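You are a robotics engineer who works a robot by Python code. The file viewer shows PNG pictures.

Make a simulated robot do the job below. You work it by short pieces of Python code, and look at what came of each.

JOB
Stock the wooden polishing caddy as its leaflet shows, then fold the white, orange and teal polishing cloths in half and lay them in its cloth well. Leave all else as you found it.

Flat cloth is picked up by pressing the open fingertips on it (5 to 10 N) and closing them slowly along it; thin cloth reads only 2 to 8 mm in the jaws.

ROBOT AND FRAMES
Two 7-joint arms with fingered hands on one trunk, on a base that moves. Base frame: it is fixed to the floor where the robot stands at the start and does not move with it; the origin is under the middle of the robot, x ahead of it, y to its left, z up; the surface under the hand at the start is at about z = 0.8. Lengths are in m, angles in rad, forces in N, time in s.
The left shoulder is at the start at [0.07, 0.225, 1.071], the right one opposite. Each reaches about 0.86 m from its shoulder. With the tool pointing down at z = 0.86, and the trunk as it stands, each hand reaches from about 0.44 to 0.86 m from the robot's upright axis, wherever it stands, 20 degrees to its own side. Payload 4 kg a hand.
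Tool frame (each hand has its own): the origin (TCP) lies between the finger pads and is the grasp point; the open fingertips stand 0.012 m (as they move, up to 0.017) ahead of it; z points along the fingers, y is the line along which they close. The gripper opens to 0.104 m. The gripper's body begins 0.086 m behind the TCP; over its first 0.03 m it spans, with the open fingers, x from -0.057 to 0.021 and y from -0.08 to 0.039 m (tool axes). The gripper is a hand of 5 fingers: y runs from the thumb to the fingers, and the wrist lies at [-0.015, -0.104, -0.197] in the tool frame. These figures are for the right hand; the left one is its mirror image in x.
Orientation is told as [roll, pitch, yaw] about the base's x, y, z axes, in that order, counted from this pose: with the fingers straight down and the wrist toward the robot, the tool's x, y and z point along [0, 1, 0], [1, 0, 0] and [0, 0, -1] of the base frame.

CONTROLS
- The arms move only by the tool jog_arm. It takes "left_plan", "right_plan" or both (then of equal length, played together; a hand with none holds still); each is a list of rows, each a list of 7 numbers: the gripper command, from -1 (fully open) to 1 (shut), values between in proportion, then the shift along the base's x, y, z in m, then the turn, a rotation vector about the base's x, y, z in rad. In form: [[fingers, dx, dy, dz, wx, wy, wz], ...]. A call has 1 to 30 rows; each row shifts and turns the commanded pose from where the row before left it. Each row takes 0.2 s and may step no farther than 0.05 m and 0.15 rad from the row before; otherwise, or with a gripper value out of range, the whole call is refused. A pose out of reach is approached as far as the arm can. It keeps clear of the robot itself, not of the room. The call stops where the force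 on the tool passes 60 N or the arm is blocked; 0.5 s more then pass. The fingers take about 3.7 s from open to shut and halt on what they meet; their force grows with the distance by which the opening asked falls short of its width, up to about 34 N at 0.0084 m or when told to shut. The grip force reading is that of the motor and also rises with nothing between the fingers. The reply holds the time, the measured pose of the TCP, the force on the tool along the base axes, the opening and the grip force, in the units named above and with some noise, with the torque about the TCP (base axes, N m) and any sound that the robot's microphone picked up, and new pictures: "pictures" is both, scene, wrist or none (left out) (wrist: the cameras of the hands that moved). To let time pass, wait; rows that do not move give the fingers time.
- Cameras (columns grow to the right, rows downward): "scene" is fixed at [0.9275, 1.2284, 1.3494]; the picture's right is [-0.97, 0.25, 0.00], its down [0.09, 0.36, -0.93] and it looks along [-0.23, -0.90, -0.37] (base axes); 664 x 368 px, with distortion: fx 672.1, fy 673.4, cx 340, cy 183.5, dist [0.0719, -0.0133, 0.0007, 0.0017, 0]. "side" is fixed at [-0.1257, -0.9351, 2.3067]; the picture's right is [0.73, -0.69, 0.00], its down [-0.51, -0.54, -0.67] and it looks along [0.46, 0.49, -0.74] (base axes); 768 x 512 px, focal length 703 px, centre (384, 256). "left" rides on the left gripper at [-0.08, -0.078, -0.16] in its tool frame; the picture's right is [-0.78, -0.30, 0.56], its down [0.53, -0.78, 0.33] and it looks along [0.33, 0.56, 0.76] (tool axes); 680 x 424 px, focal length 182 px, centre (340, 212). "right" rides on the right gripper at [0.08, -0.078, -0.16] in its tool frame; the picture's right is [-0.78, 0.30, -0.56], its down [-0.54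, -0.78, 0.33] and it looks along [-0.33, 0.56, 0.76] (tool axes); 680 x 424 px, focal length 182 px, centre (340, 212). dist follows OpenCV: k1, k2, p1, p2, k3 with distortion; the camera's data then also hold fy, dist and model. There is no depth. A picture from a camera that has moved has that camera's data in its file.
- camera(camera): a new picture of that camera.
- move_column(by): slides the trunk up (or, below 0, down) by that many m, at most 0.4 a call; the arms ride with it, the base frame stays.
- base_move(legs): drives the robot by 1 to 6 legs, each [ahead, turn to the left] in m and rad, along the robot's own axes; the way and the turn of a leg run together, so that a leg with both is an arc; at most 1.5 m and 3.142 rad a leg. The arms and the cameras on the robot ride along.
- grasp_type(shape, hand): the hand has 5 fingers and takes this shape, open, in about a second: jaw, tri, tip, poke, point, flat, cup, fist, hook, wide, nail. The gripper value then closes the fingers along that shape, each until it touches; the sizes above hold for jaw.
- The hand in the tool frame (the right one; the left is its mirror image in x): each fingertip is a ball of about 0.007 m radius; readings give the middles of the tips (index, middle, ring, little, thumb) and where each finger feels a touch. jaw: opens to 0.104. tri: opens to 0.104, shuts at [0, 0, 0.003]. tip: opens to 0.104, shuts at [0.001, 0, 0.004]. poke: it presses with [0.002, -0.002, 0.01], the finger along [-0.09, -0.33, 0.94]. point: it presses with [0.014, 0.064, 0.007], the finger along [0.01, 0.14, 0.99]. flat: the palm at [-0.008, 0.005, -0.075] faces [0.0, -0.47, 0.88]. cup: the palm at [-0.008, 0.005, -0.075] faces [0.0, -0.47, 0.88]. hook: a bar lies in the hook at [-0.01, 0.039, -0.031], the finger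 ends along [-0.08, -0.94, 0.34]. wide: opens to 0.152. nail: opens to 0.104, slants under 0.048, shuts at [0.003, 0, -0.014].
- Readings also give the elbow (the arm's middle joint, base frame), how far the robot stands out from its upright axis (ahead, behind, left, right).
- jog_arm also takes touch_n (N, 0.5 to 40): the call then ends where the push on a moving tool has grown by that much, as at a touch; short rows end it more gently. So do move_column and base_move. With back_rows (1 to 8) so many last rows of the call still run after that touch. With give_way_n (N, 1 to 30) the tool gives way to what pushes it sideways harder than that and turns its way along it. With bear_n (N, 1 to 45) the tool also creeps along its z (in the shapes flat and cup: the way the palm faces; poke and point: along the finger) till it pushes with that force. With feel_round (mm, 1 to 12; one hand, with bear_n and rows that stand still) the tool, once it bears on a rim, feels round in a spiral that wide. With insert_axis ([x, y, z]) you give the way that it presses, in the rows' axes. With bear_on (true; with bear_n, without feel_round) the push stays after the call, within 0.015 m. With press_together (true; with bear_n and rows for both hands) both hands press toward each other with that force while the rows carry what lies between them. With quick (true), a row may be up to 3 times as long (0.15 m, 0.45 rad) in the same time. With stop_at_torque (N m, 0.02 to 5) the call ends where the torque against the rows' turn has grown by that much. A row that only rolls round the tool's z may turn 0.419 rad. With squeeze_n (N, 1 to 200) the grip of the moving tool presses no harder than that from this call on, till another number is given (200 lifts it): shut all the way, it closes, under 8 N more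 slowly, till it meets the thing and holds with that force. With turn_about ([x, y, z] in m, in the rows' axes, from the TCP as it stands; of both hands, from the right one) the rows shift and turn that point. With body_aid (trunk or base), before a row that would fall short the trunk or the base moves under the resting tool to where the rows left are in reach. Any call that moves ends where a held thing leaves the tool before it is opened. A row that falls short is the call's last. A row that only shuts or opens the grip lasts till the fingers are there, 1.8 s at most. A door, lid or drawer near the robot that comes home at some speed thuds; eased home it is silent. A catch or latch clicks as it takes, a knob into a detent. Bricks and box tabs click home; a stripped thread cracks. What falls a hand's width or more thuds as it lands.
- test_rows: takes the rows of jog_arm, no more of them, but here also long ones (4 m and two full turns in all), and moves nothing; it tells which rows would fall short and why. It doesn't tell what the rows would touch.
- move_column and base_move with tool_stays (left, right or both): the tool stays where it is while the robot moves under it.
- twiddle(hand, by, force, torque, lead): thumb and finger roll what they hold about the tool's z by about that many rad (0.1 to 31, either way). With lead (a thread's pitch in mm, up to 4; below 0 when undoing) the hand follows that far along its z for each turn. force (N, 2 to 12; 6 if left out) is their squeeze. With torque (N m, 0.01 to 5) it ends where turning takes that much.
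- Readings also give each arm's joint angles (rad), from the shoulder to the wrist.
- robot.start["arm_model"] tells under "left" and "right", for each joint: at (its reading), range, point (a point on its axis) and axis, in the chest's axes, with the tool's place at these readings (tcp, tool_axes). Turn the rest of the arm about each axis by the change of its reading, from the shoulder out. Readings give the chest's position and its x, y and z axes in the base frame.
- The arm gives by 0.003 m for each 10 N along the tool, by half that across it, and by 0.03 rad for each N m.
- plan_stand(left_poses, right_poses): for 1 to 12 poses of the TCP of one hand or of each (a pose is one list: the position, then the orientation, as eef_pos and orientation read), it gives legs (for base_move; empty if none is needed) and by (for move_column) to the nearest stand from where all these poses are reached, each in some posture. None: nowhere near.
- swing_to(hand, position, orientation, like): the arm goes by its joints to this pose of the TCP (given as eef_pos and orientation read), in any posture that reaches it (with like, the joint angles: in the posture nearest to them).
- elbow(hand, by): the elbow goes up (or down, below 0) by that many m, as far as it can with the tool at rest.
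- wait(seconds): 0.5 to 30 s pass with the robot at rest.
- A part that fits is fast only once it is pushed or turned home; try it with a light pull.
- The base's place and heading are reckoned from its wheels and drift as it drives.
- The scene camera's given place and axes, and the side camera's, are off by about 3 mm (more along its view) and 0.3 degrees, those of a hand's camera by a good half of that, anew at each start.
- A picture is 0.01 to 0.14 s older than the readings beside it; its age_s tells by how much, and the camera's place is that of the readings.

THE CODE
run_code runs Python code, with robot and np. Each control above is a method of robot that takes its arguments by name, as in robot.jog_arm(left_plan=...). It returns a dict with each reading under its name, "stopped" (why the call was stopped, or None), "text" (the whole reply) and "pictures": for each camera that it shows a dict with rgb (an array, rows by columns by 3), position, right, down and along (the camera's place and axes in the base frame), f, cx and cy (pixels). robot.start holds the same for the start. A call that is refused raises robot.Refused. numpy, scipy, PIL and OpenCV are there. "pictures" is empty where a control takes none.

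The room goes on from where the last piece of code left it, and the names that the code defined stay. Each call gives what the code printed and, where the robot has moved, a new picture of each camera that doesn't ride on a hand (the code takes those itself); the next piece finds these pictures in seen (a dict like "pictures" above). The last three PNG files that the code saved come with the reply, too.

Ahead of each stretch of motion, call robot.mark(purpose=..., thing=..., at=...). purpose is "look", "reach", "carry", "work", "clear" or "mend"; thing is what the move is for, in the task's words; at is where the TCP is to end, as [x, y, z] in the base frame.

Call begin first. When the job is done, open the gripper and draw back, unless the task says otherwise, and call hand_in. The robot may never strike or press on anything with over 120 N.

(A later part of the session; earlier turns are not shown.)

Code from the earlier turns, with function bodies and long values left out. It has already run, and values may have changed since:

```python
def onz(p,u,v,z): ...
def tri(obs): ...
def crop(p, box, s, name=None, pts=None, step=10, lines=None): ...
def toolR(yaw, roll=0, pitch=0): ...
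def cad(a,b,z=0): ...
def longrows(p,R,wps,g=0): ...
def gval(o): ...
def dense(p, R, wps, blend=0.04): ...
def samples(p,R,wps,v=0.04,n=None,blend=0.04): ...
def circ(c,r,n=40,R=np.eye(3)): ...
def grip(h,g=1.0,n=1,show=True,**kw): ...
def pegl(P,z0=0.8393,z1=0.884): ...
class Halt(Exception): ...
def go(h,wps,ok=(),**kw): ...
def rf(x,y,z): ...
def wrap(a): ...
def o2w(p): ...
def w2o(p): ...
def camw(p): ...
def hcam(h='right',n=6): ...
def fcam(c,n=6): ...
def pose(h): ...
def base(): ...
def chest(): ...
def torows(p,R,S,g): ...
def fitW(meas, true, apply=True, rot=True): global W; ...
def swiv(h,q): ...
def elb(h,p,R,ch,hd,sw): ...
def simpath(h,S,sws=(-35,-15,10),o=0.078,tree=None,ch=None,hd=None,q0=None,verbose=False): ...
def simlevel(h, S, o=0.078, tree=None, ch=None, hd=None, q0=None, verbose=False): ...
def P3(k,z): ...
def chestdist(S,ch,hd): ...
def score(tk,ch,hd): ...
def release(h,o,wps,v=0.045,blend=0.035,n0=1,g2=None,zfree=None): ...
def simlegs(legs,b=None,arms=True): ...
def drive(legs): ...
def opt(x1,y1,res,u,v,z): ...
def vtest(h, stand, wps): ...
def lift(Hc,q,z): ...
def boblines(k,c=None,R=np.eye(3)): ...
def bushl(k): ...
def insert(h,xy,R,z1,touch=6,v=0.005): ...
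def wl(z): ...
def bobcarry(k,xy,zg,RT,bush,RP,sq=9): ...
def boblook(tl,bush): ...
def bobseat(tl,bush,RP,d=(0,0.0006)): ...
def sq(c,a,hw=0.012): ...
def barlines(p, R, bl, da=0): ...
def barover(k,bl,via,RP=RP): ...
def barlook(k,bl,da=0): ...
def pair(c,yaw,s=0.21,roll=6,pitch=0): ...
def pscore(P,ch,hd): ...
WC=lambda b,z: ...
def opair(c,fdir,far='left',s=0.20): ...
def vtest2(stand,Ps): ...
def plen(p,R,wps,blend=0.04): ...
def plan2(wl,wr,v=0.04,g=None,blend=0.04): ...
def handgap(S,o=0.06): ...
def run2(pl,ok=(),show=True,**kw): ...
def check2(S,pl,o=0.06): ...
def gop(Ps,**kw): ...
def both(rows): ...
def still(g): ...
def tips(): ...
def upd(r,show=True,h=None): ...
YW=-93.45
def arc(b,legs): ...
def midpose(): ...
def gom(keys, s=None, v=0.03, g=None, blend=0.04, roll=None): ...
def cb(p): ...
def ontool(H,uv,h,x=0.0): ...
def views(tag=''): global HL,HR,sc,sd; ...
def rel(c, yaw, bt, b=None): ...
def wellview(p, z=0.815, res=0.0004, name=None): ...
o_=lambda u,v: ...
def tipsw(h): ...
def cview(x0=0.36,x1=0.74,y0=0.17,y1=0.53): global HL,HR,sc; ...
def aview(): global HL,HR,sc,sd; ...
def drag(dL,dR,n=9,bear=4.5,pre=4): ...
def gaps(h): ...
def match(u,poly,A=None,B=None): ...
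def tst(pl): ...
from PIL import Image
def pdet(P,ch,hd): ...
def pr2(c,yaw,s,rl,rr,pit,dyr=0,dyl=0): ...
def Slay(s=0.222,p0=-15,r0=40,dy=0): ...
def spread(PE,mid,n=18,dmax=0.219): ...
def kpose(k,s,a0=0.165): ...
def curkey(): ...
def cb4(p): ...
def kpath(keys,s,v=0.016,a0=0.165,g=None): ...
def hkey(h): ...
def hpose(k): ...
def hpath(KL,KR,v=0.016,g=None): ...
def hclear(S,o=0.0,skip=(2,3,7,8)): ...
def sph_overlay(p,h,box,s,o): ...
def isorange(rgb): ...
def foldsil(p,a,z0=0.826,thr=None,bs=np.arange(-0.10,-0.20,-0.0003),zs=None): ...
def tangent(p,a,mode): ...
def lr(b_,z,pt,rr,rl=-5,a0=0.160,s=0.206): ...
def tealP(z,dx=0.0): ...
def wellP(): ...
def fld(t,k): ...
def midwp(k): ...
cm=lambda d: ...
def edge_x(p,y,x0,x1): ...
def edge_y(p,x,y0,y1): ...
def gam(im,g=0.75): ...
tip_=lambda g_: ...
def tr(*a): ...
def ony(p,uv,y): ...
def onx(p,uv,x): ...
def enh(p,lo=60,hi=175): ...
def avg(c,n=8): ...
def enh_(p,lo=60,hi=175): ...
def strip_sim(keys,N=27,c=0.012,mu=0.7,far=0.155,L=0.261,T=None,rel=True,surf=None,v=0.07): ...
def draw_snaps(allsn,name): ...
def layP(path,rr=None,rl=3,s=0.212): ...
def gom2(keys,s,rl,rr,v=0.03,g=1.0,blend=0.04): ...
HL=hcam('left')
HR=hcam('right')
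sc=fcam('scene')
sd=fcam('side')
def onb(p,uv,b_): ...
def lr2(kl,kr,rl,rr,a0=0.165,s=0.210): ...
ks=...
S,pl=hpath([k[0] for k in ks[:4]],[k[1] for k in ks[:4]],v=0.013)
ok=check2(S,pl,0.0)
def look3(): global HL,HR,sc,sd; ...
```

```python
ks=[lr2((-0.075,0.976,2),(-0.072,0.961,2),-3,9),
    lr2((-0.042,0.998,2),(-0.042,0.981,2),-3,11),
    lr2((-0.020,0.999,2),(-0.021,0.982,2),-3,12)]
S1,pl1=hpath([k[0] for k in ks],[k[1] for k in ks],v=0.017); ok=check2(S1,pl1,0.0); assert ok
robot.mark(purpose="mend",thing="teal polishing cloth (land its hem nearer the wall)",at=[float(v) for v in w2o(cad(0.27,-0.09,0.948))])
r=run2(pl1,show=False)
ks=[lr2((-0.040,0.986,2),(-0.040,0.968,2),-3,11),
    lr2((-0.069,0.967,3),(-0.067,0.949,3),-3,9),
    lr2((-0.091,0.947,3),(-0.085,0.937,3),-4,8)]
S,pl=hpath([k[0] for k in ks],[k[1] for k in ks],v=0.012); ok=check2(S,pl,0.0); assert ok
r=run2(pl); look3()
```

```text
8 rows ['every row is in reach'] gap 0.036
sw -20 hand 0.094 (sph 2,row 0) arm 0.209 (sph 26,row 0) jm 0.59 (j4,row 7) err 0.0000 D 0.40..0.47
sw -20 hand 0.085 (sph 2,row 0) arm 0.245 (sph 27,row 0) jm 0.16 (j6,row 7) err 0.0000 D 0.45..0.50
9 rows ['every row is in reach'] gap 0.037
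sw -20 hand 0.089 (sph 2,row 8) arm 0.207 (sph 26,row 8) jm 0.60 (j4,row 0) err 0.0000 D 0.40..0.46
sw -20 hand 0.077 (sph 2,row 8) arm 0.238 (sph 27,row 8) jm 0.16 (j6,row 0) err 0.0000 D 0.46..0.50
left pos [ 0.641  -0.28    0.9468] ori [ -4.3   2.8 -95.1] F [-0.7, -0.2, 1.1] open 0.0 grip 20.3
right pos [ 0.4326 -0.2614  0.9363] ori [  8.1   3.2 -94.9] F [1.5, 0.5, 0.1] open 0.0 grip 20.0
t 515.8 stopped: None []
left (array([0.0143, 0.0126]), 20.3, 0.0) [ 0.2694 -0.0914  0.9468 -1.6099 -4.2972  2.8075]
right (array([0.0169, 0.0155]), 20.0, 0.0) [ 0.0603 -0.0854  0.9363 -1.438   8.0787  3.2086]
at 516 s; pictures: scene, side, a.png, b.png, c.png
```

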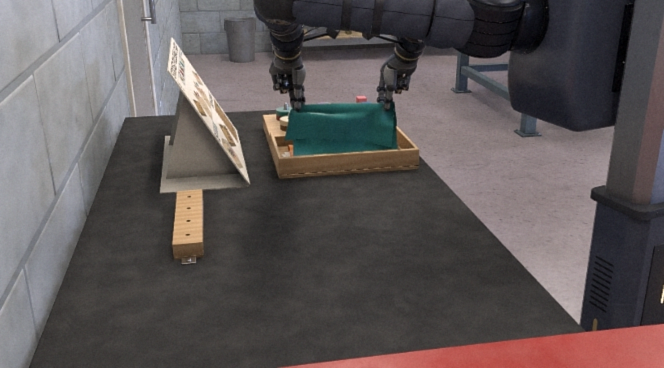

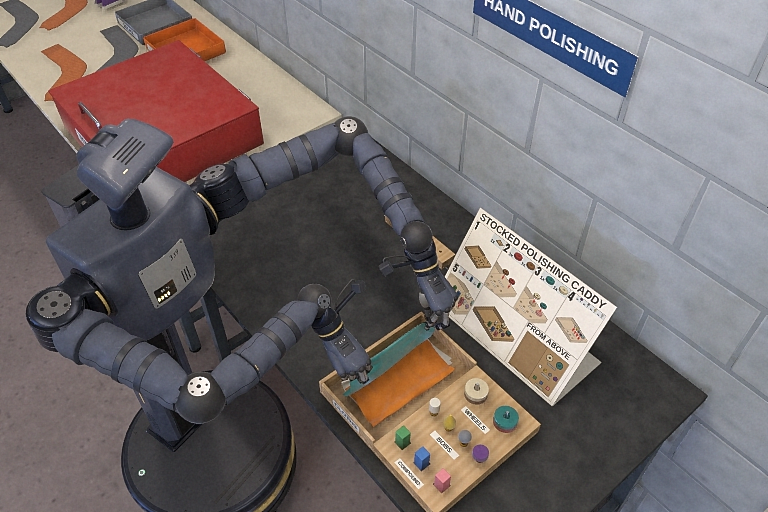

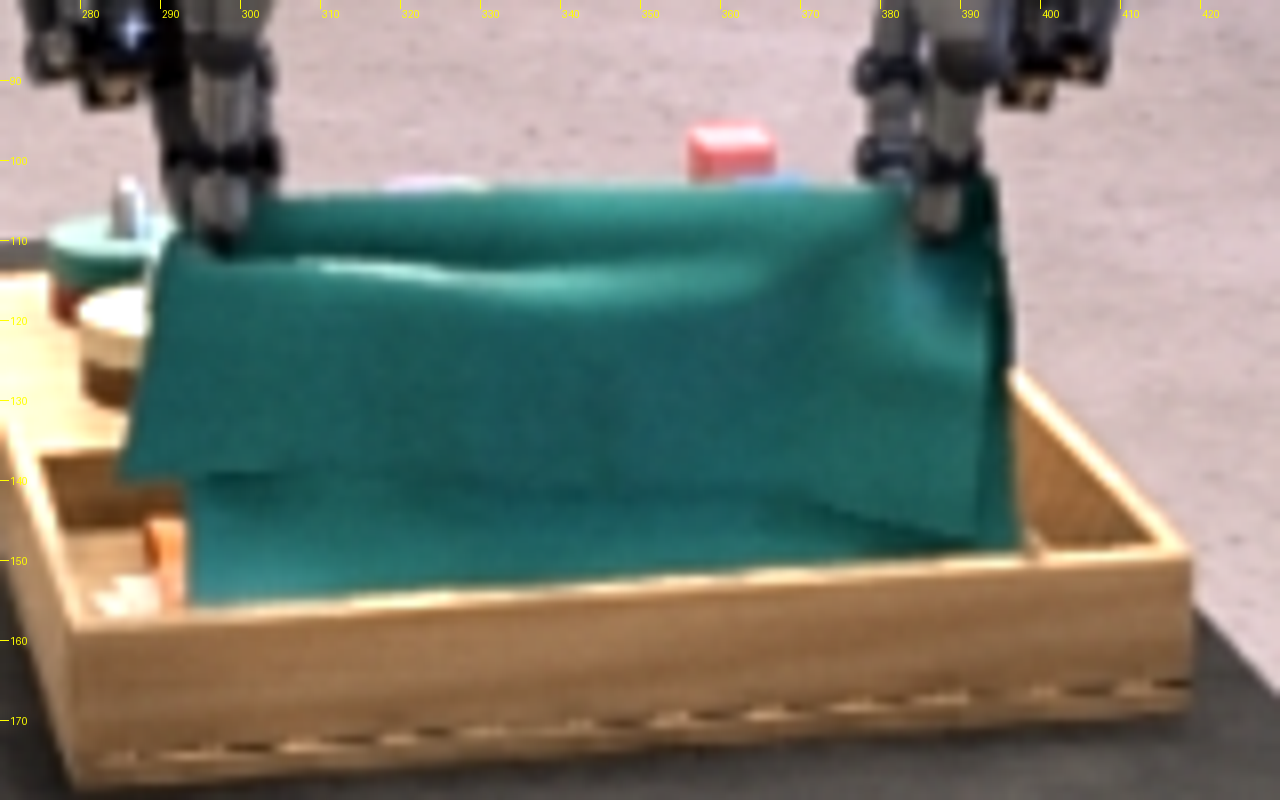

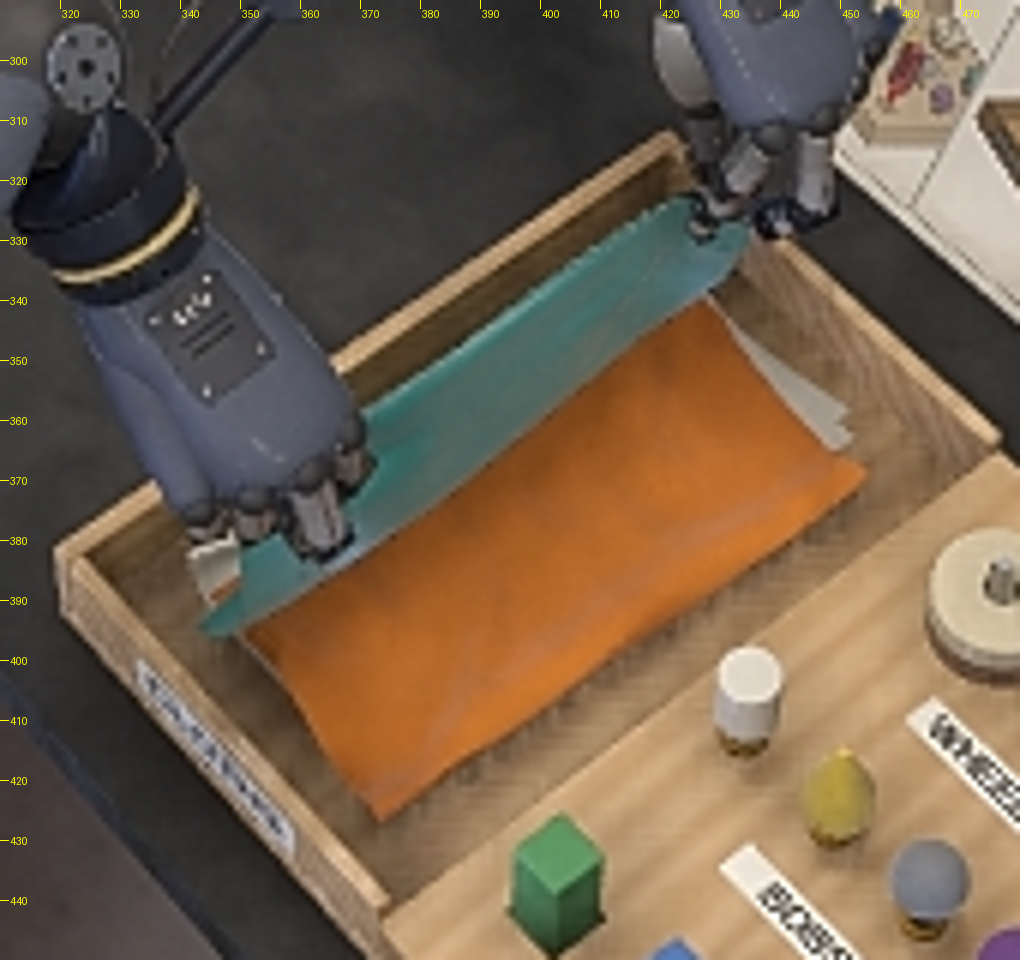

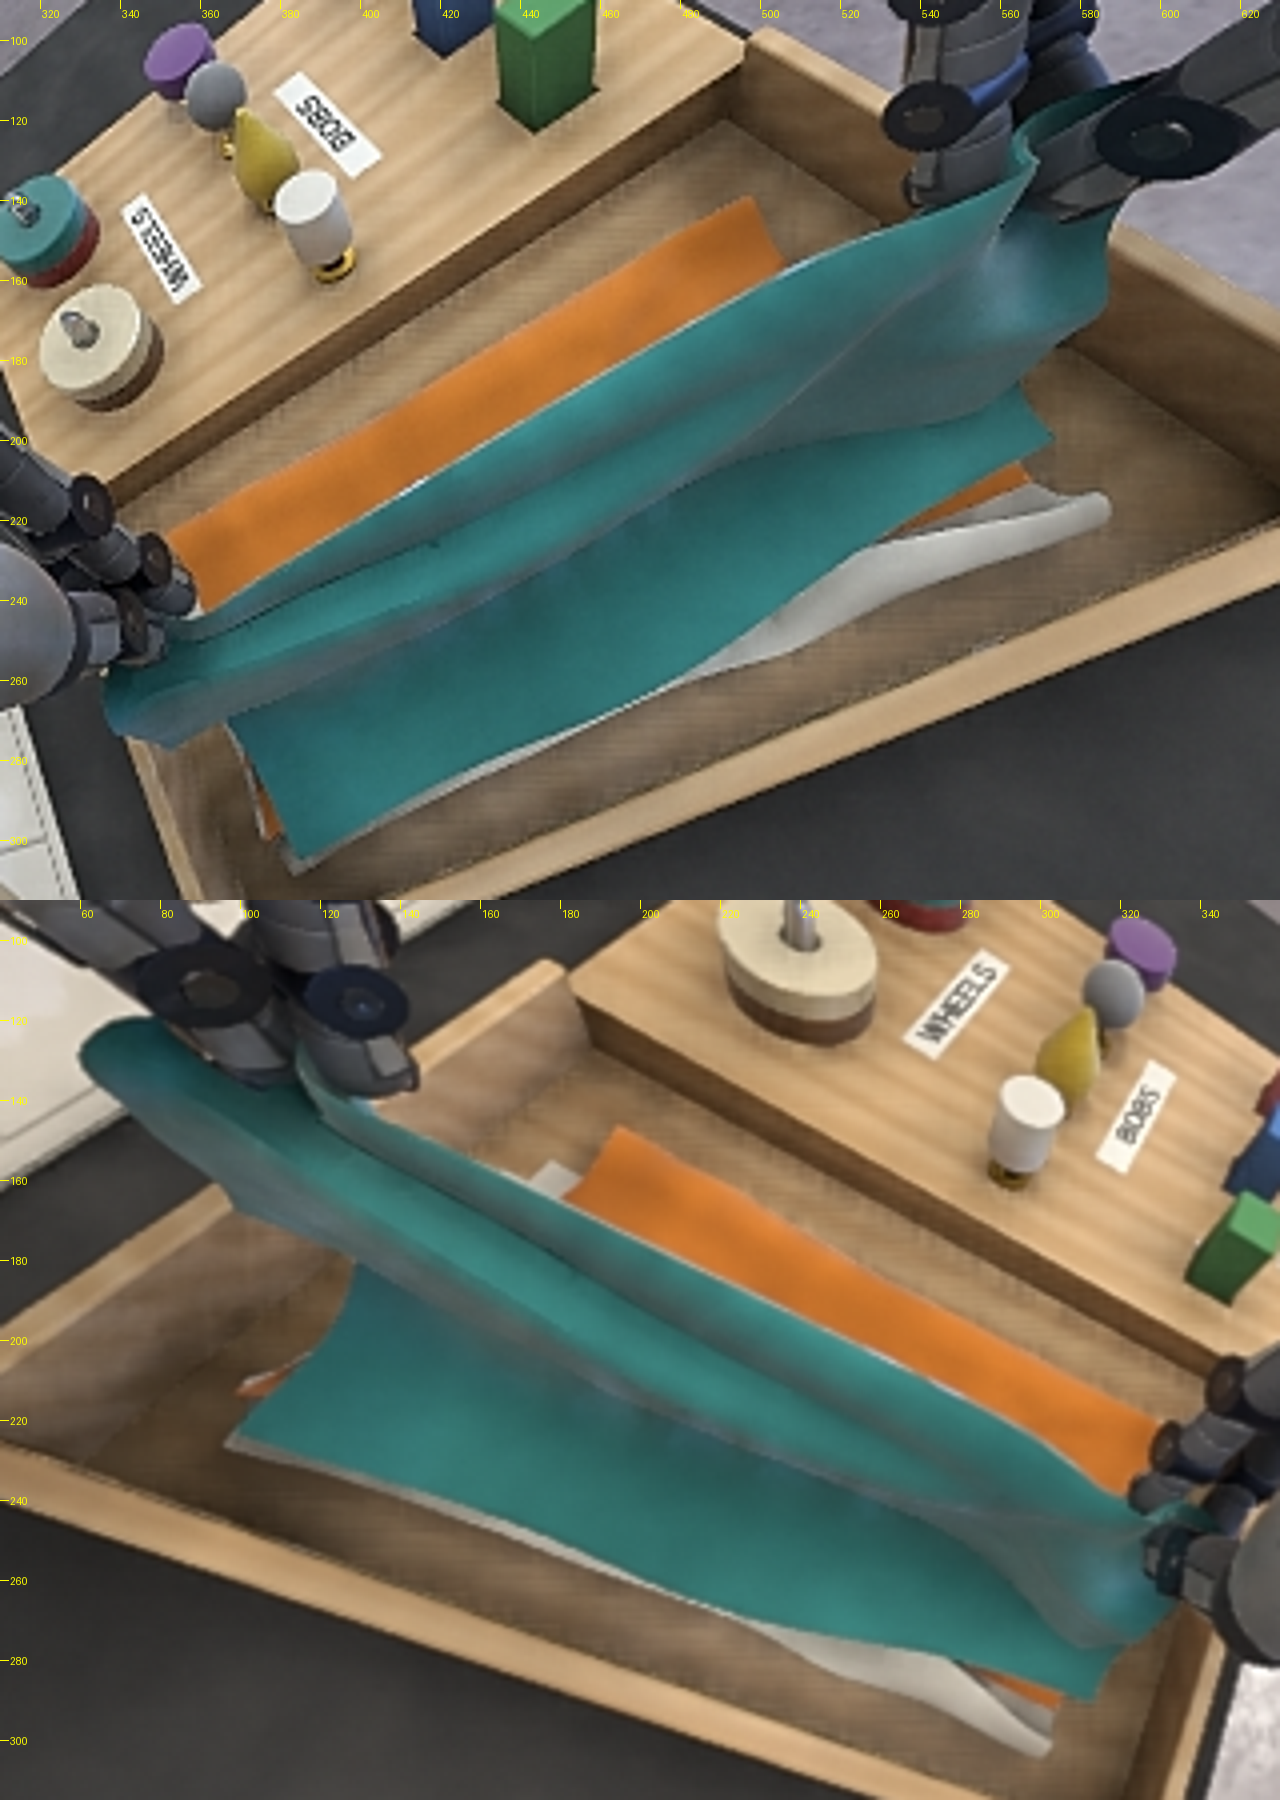

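```python
for nm,o in[('farL',[(HL,(385,305)),(HR,(99,223))]),('farR',[(HL,(573.5,199)),(HR,(314,290)),(sd,(343,394.5))]),('farM',[(HL,(478,260)),(HR,(213,266))]),('nearL',[(sc,(285,139.5)),(HL,(353,277)),(HR,(99,167))]),('nearR',[(sc,(392,147)),(HL,(563,188)),(HR,(313,277))]),
            ('orangeNR',[(HL,(567.5,210.5)),(HR,(305,291.5))]),('orangeFL',[(HL,(376,299)),(HR,(99,213))])]:
    B_,e=tri(o); print(nm,cb(B_),e)
for uv in[(385,305),(420,286),(460,268),(500,244),(540,218),(573.5,199)]: print(uv,[cb(np.array(onz(HL,uv[0],uv[1],z)).ravel()).tolist() for z in(0.835,0.842)])
print('near',[onb(sc,uv,-0.072).tolist() for uv in[(285,139.5),(300,139),(320,139.5),(345,141.5),(368,142),(380,144.5),(392,147)]])
```

```text
farL [ 0.289 -0.03   0.837] [[-0.1, -0.2], [-0.3, 0.2]]
farR [ 0.033 -0.05   0.82 ] [[0.1, -0.6], [-0.4, 0.1], [-0.1, 0.1]]
farM [ 0.163 -0.03   0.871] [[0.6, 0.8], [0.5, -0.8]]
nearL [ 0.305 -0.075  0.871] [[0.1, -0.2], [-0.5, 0.2], [1.3, 0.8]]
nearR [ 0.046 -0.062  0.842] [[1.1, -0.9], [-3.8, 0.9], [0.2, 0.8]]
orangeNR [ 0.043 -0.043  0.815] [[-1.0, -1.0], [-0.3, 0.7]]
orangeFL [ 0.299 -0.04   0.833] [[0.3, 0.6], [0.9, -0.8]]
(385, 305) [[0.289, -0.03, 0.835], [0.287, -0.029, 0.842]]
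(420, 286) [[0.234, -0.033, 0.835], [0.233, -0.033, 0.842]]
(460, 268) [[0.18, -0.033, 0.835], [0.18, -0.032, 0.842]]
(500, 244) [[0.127, -0.038, 0.835], [0.129, -0.038, 0.842]]
(540, 218) [[0.078, -0.045, 0.835], [0.081, -0.044, 0.842]]
(573.5, 199) [[0.042, -0.048, 0.835], [0.046, -0.047, 0.842]]
near [[0.306, -0.072, 0.872], [0.27, -0.072, 0.871], [0.223, -0.072, 0.867], [0.162, -0.072, 0.858], [0.106, -0.072, 0.853], [0.076, -0.072, 0.845], [0.046, -0.072, 0.836]]
at 516 s; pictures: none, as the robot has not moved
```

```python
ks=[lr2((-0.066,0.933,2),(-0.070,0.937,2),-5,8,0.163),
    lr2((-0.037,0.924,2),(-0.053,0.935,2),-6,8,0.161)]
S,pl=hpath([k[0] for k in ks],[k[1] for k in ks],v=0.012); ok=check2(S,pl,0.0); hclear(S,0.0); assert ok
robot.mark(purpose="work",thing="teal polishing cloth (fold it in half into the cloth well)",at=[float(v) for v in w2o(cad(0.266,-0.12,0.846))])
r=run2(pl); look3()
```

```text
7 rows ['every row is in reach'] gap 0.038
sw -20 hand 0.066 (sph 4,row 6) arm 0.206 (sph 27,row 2) jm 0.65 (j4,row 6) err 0.0000 D 0.42..0.46
sw -20 hand 0.075 (sph 2,row 6) arm 0.237 (sph 27,row 6) jm 0.28 (j6,row 3) err 0.0000 D 0.47..0.50
left (np.float64(0.0656), 'sph', np.int64(4), 'row', 6)
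right (np.float64(0.0793), 'sph', np.int64(1), 'row', 6)
left pos [ 0.6406 -0.2254  0.924 ] ori [ -5.7   2.2 -89.2] F [0.1, -1.1, 0.6] open 0.0 grip 19.9
right pos [ 0.4305 -0.2295  0.9353] ori [  8.3   2.1 -89.3] F [1.0, 0.5, -0.1] open 0.0 grip 20.4
t 518.1 stopped: None []
left (array([0.0143, 0.0126]), 19.9, 0.0) [ 0.2658 -0.0369  0.924   4.2915 -5.6723  2.1772]
right (array([0.0169, 0.0155]), 20.4, 0.0) [ 0.0563 -0.0536  0.9353  4.1769  8.3079  2.1199]
at 519 s; pictures: scene, side, a.png, b.png, c.png
```

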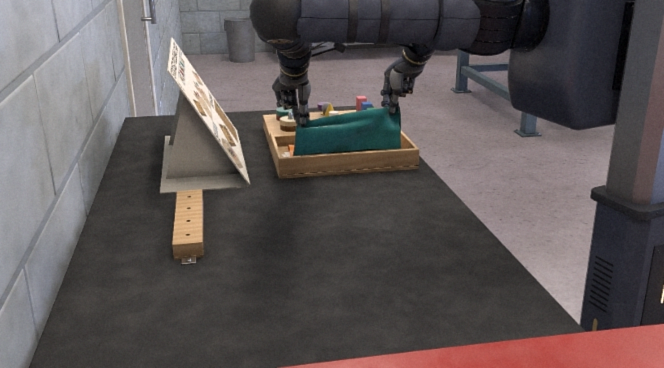

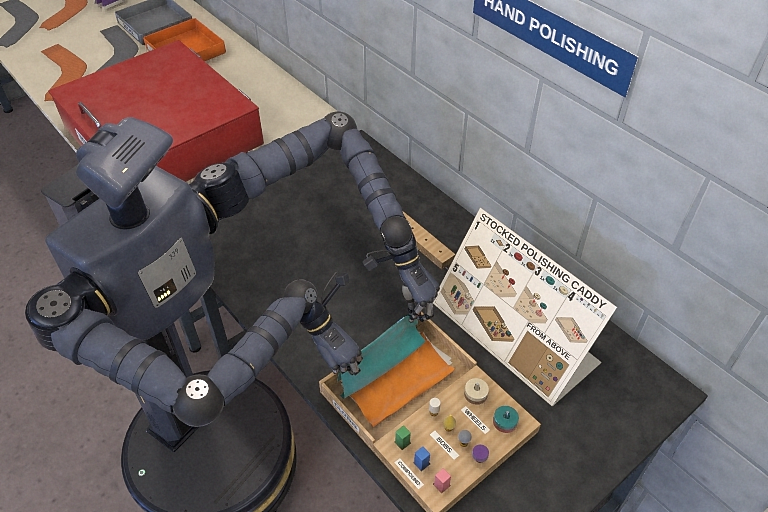

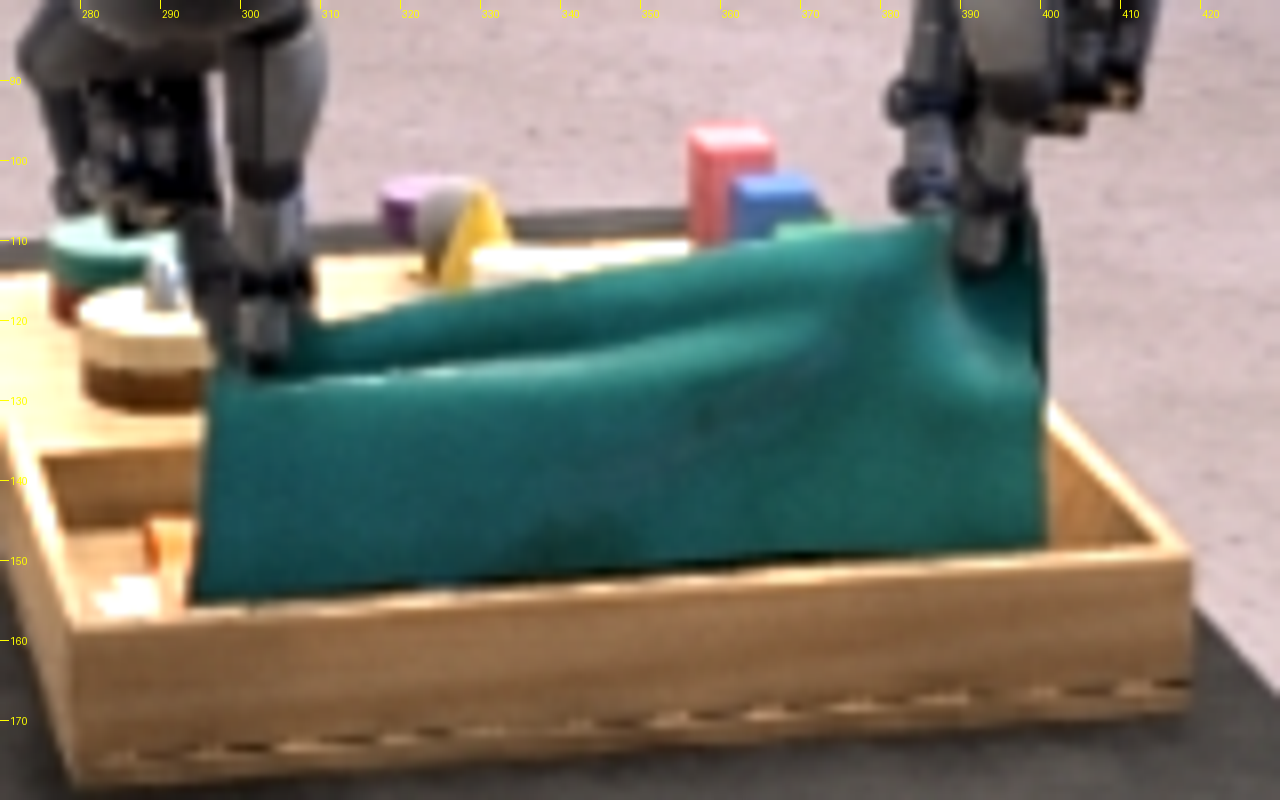

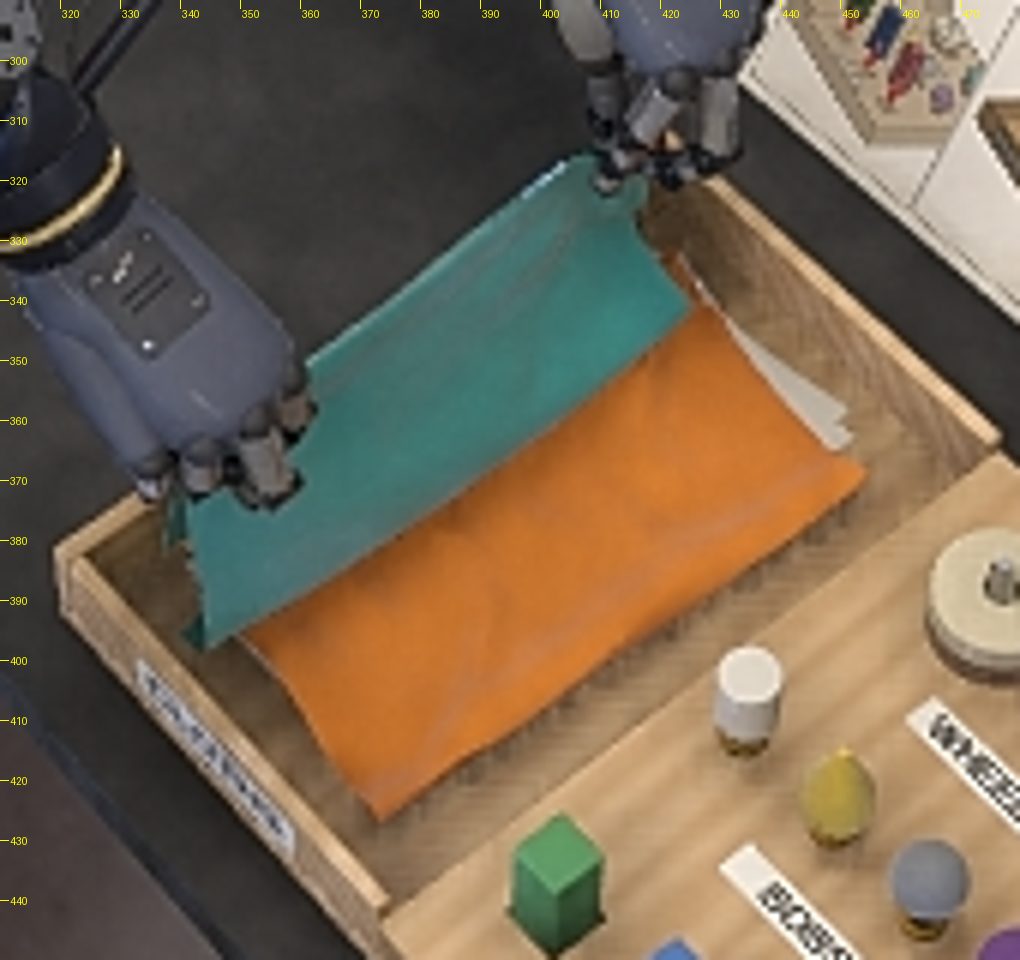

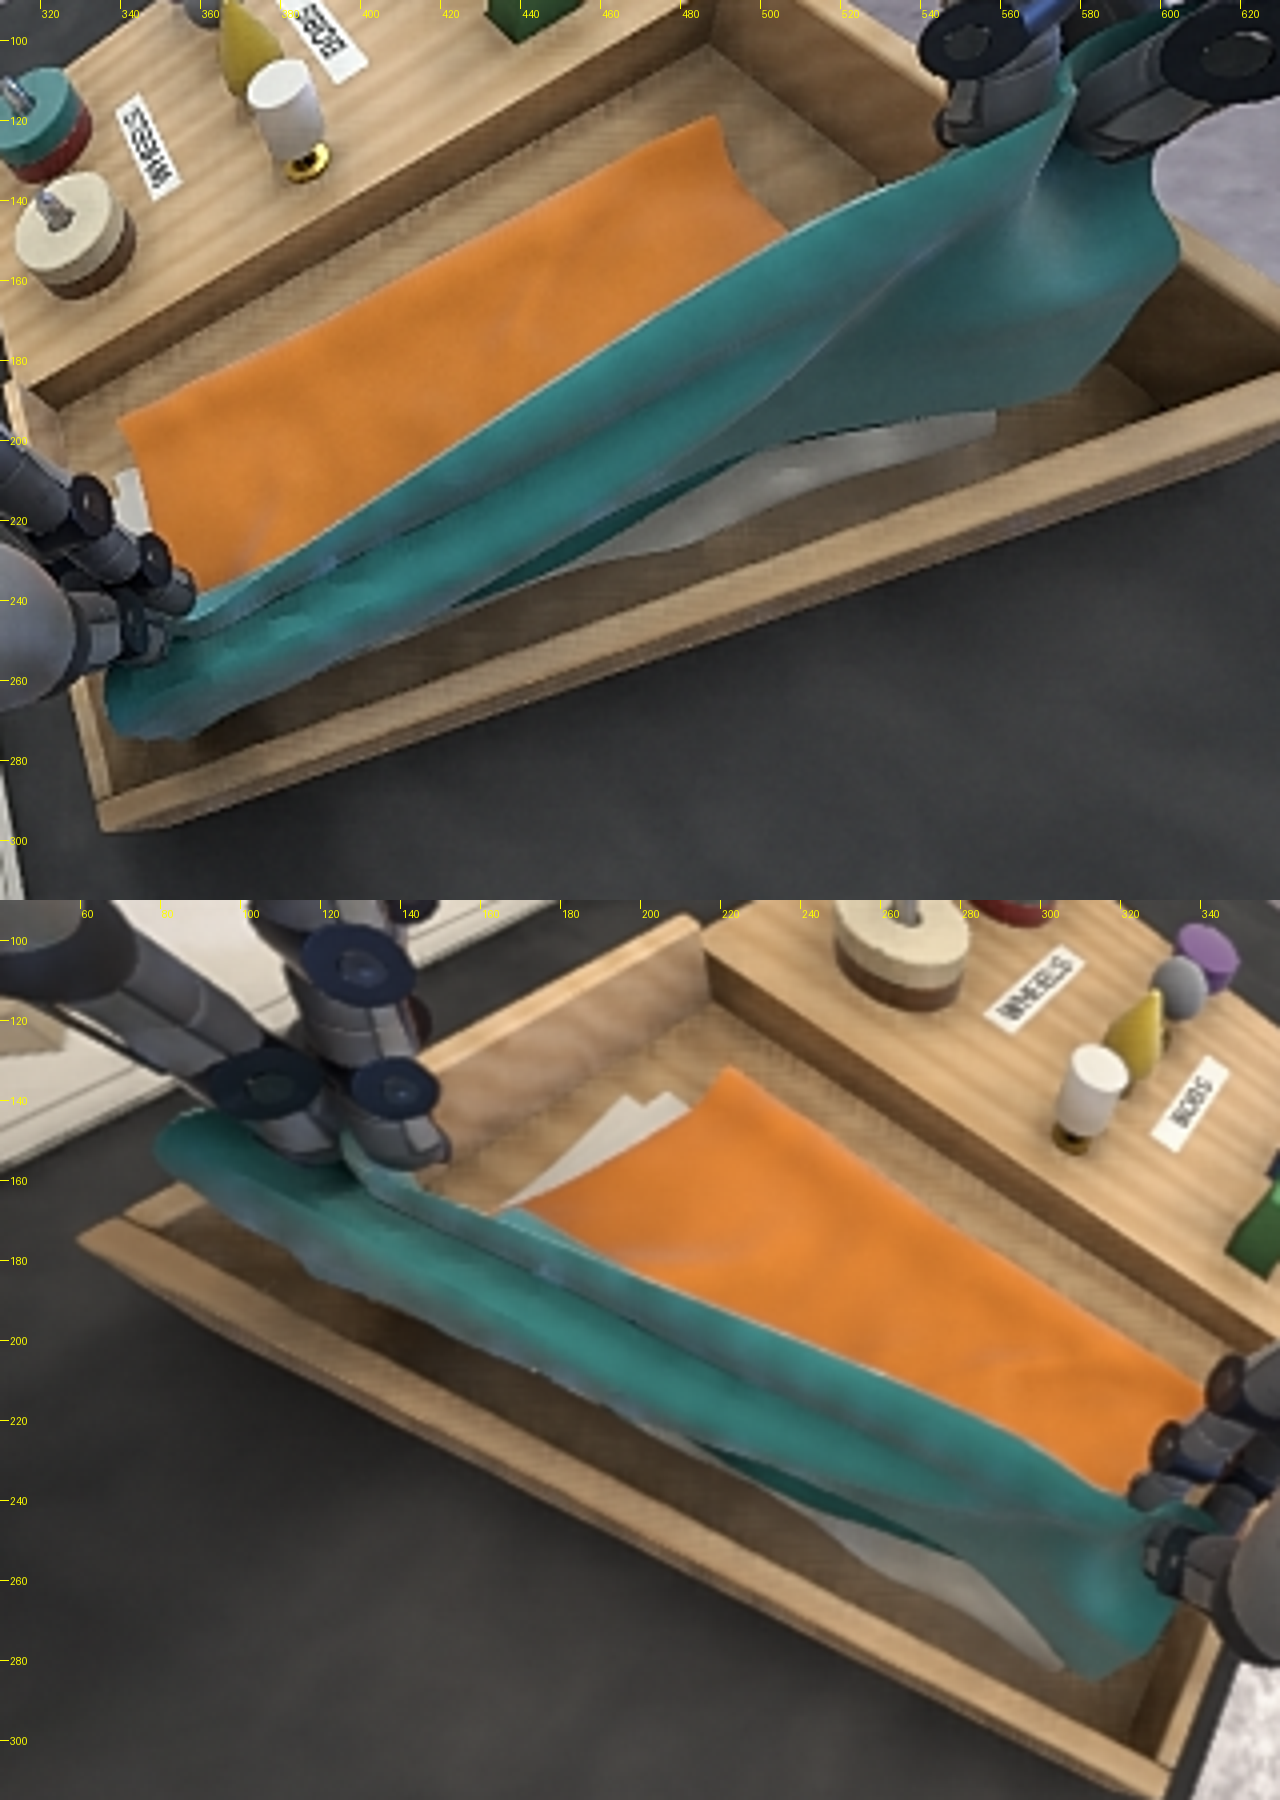

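```python
ks=[lr2((-0.056,0.916,3),(-0.072,0.926,3),-6,7,0.162),
    lr2((-0.080,0.902,5),(-0.099,0.910,5),-5,6,0.164),
    lr2((-0.099,0.884,7),(-0.122,0.889,7),-5,5,0.166),
    lr2((-0.112,0.865,7),(-0.138,0.867,7),-4,4,0.168),
    lr2((-0.118,0.847,5),(-0.145,0.847,5),-4,4,0.168)]
S,pl=hpath([k[0] for k in ks],[k[1] for k in ks],v=0.013); ok=check2(S,pl,0.0); hclear(S,0.0); hclear({h:S[h][-1:] for h in S},0.024); assert ok
r=run2(pl); look3()
```

```text
12 rows ['every row is in reach'] gap 0.025
sw -20 hand 0.005 (sph 3,row 11) arm 0.159 (sph 27,row 11) jm 0.67 (j4,row 0) err 0.0000 D 0.42..0.50
sw -20 hand 0.009 (sph 3,row 11) arm 0.162 (sph 27,row 11) jm 0.29 (j6,row 0) err 0.0000 D 0.48..0.56
left (np.float64(0.0298), 'sph', np.int64(6), 'row', 11)
right (np.float64(0.0312), 'sph', np.int64(6), 'row', 11)
left (np.float64(0.0289), 'sph', np.int64(6), 'row', 0)
right (np.float64(0.0286), 'sph', np.int64(6), 'row', 0)
left pos [ 0.6424 -0.3065  0.848 ] ori [ -4.1   5.  -85.9] F [-1.0, -0.7, 0.9] open 0.0 grip 20.7
right pos [ 0.433  -0.3204  0.8472] ori [  3.8   4.9 -86.1] F [2.1, 1.7, 0.0] open 0.0 grip 20.4
t 521.4 stopped: None []
left (array([0.0143, 0.0139]), 20.7, 0.0) [ 0.2724 -0.1178  0.848   7.5001 -4.1253  4.9847]
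right (array([0.0169, 0.0155]), 20.4, 0.0) [ 0.0643 -0.1443  0.8472  7.3855  3.7815  4.9274]
at 522 s; pictures: scene, side, a.png, b.png, c.png
```

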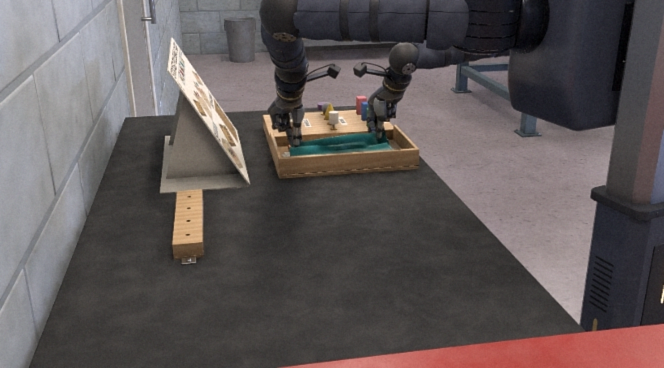

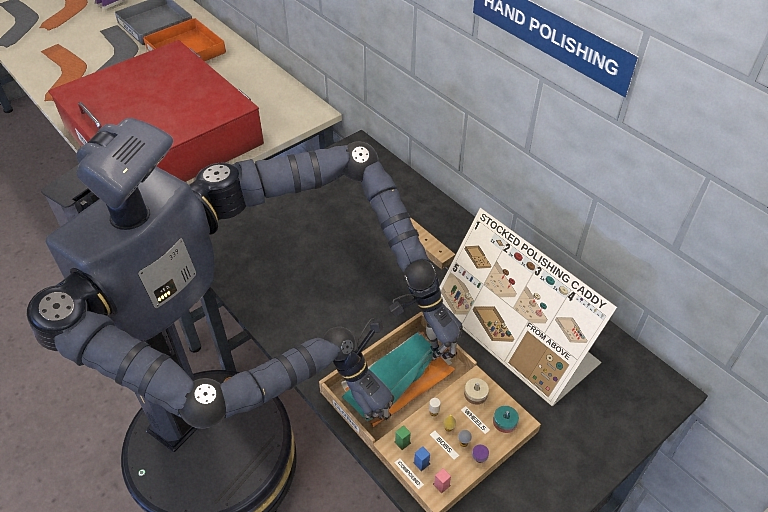

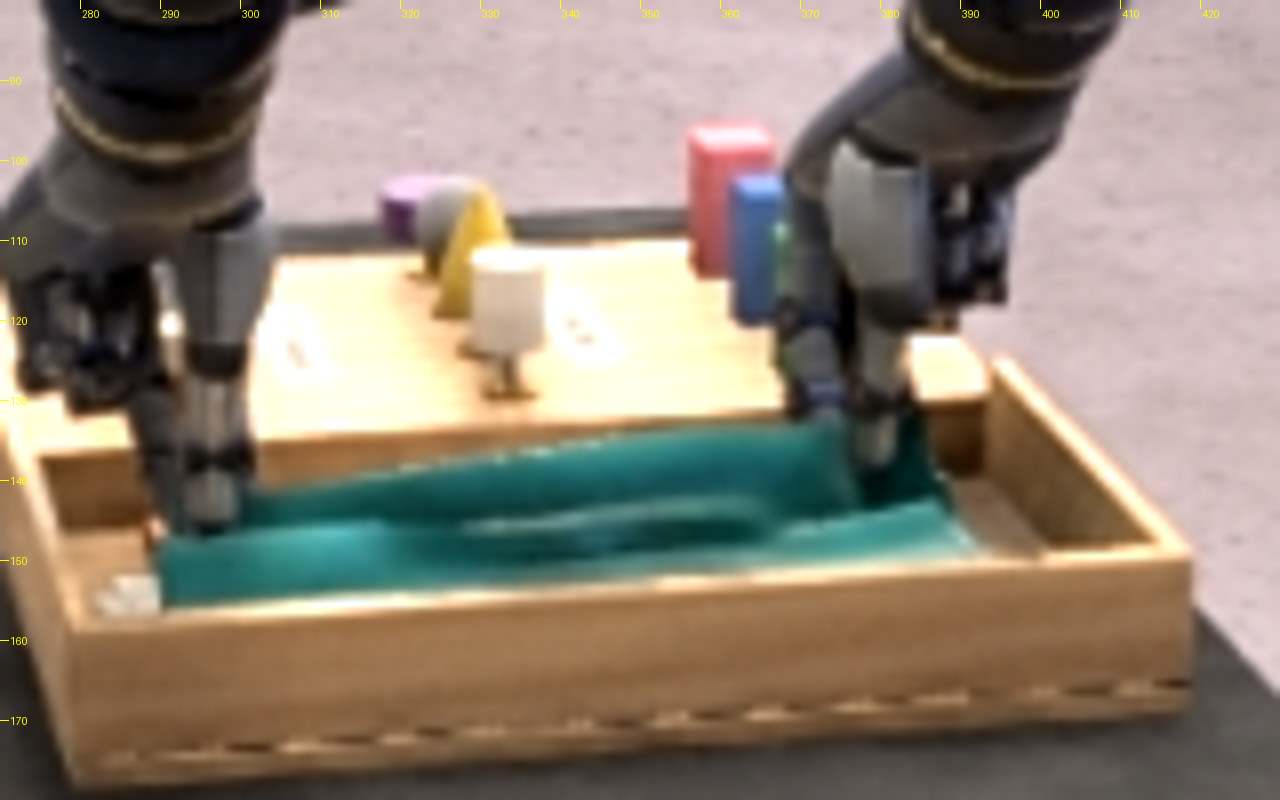

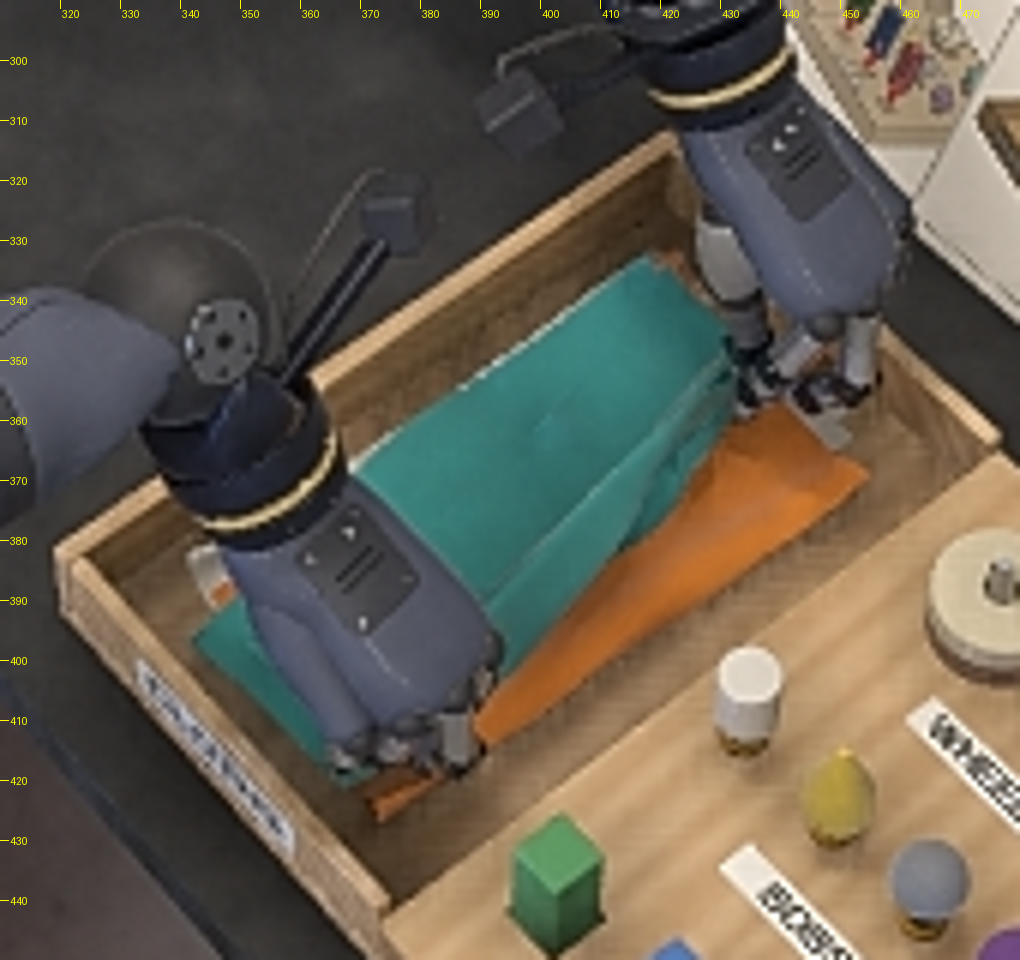

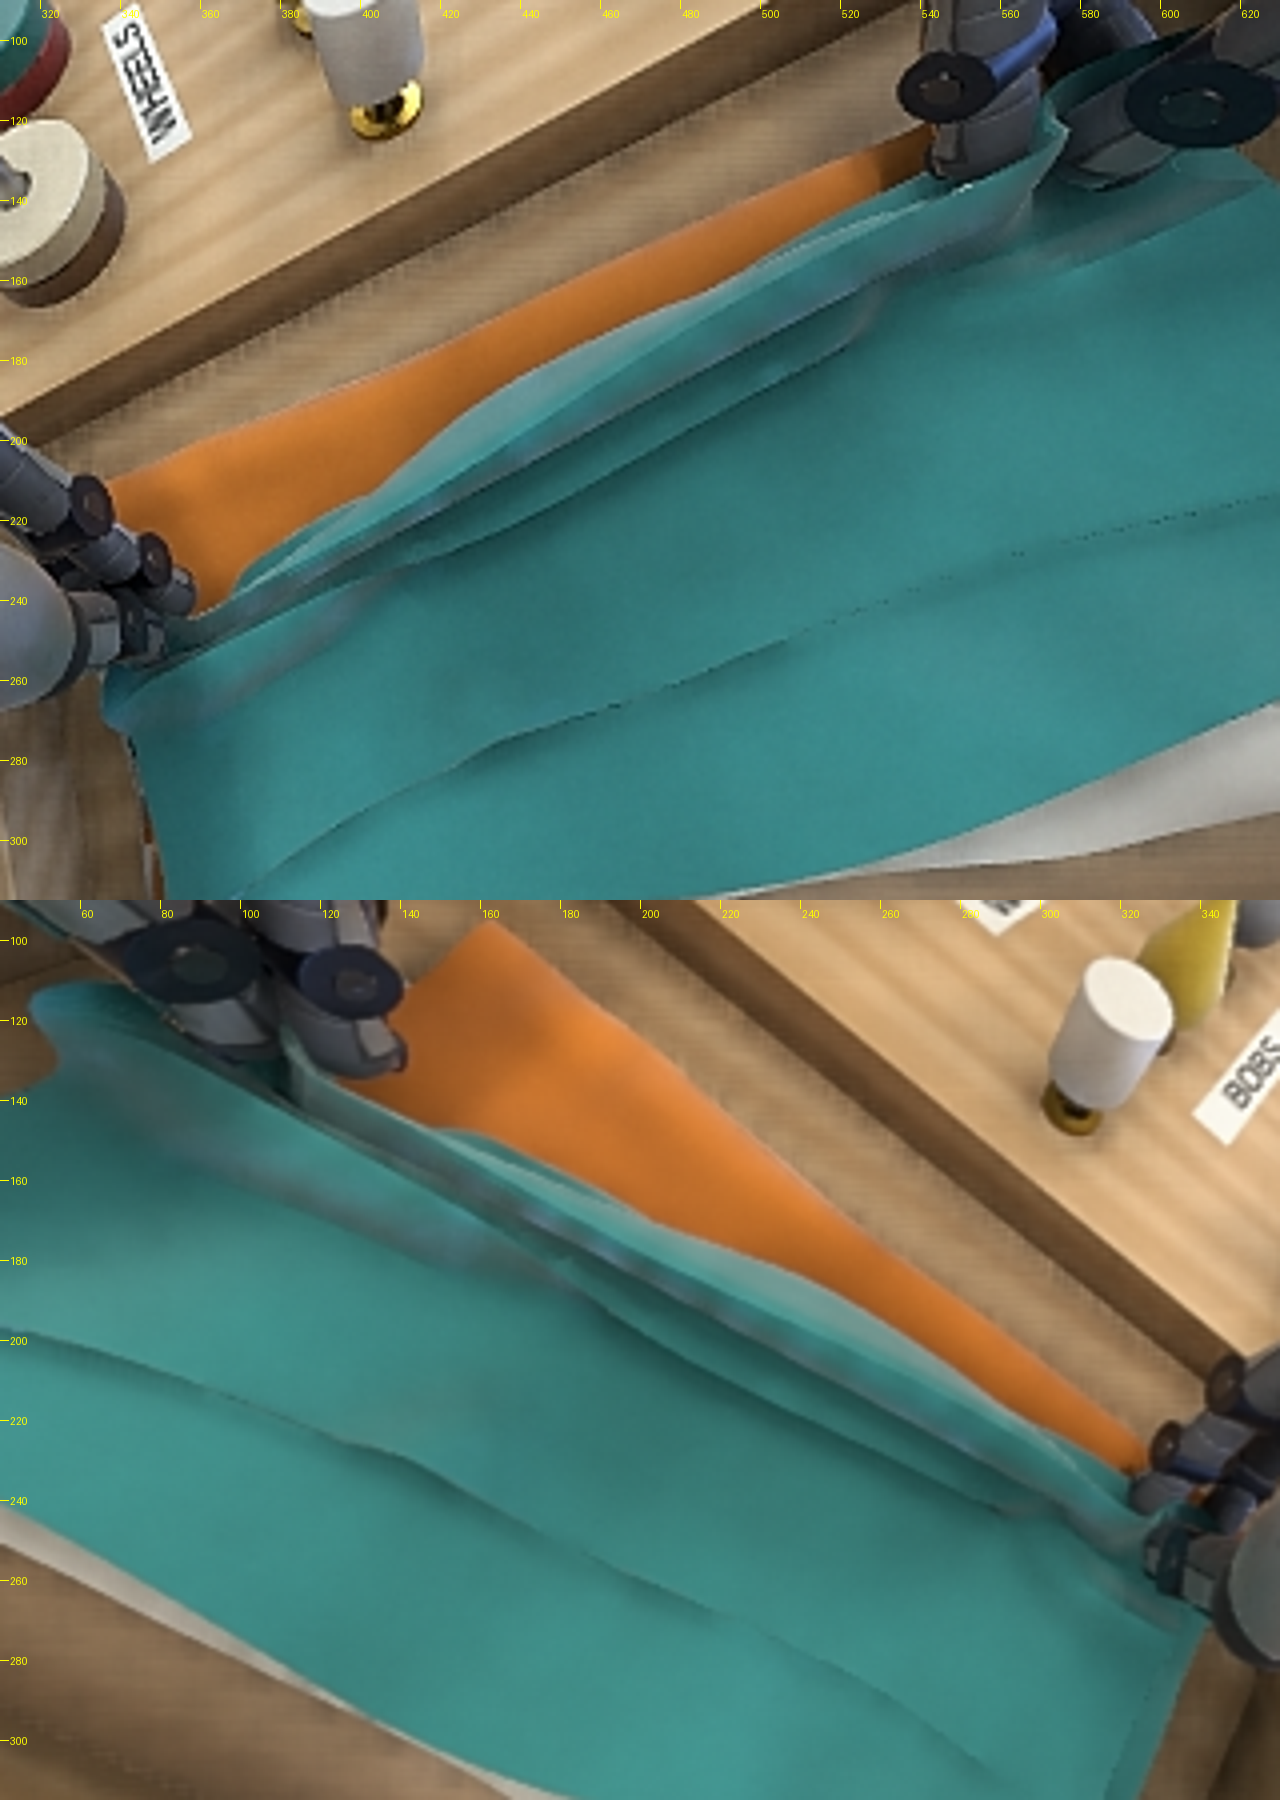

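```python
im=Image.new('RGB',(1725,875)); im.paste(wellview(HL,0.833),(0,0)); im.paste(wellview(HR,0.833),(575,0)); im.paste(wellview(sd,0.833),(1150,0)); im.save('a.png')
Image.fromarray(np.vstack([HL['rgb'],HR['rgb']])).resize((1360,1696),Image.BICUBIC).save('b.png')
crop(enh_(sd,30,170),(390,325,460,400),14,'c.png',step=10)
```

```text
at 522 s; pictures: a.png, b.png, c.png
```

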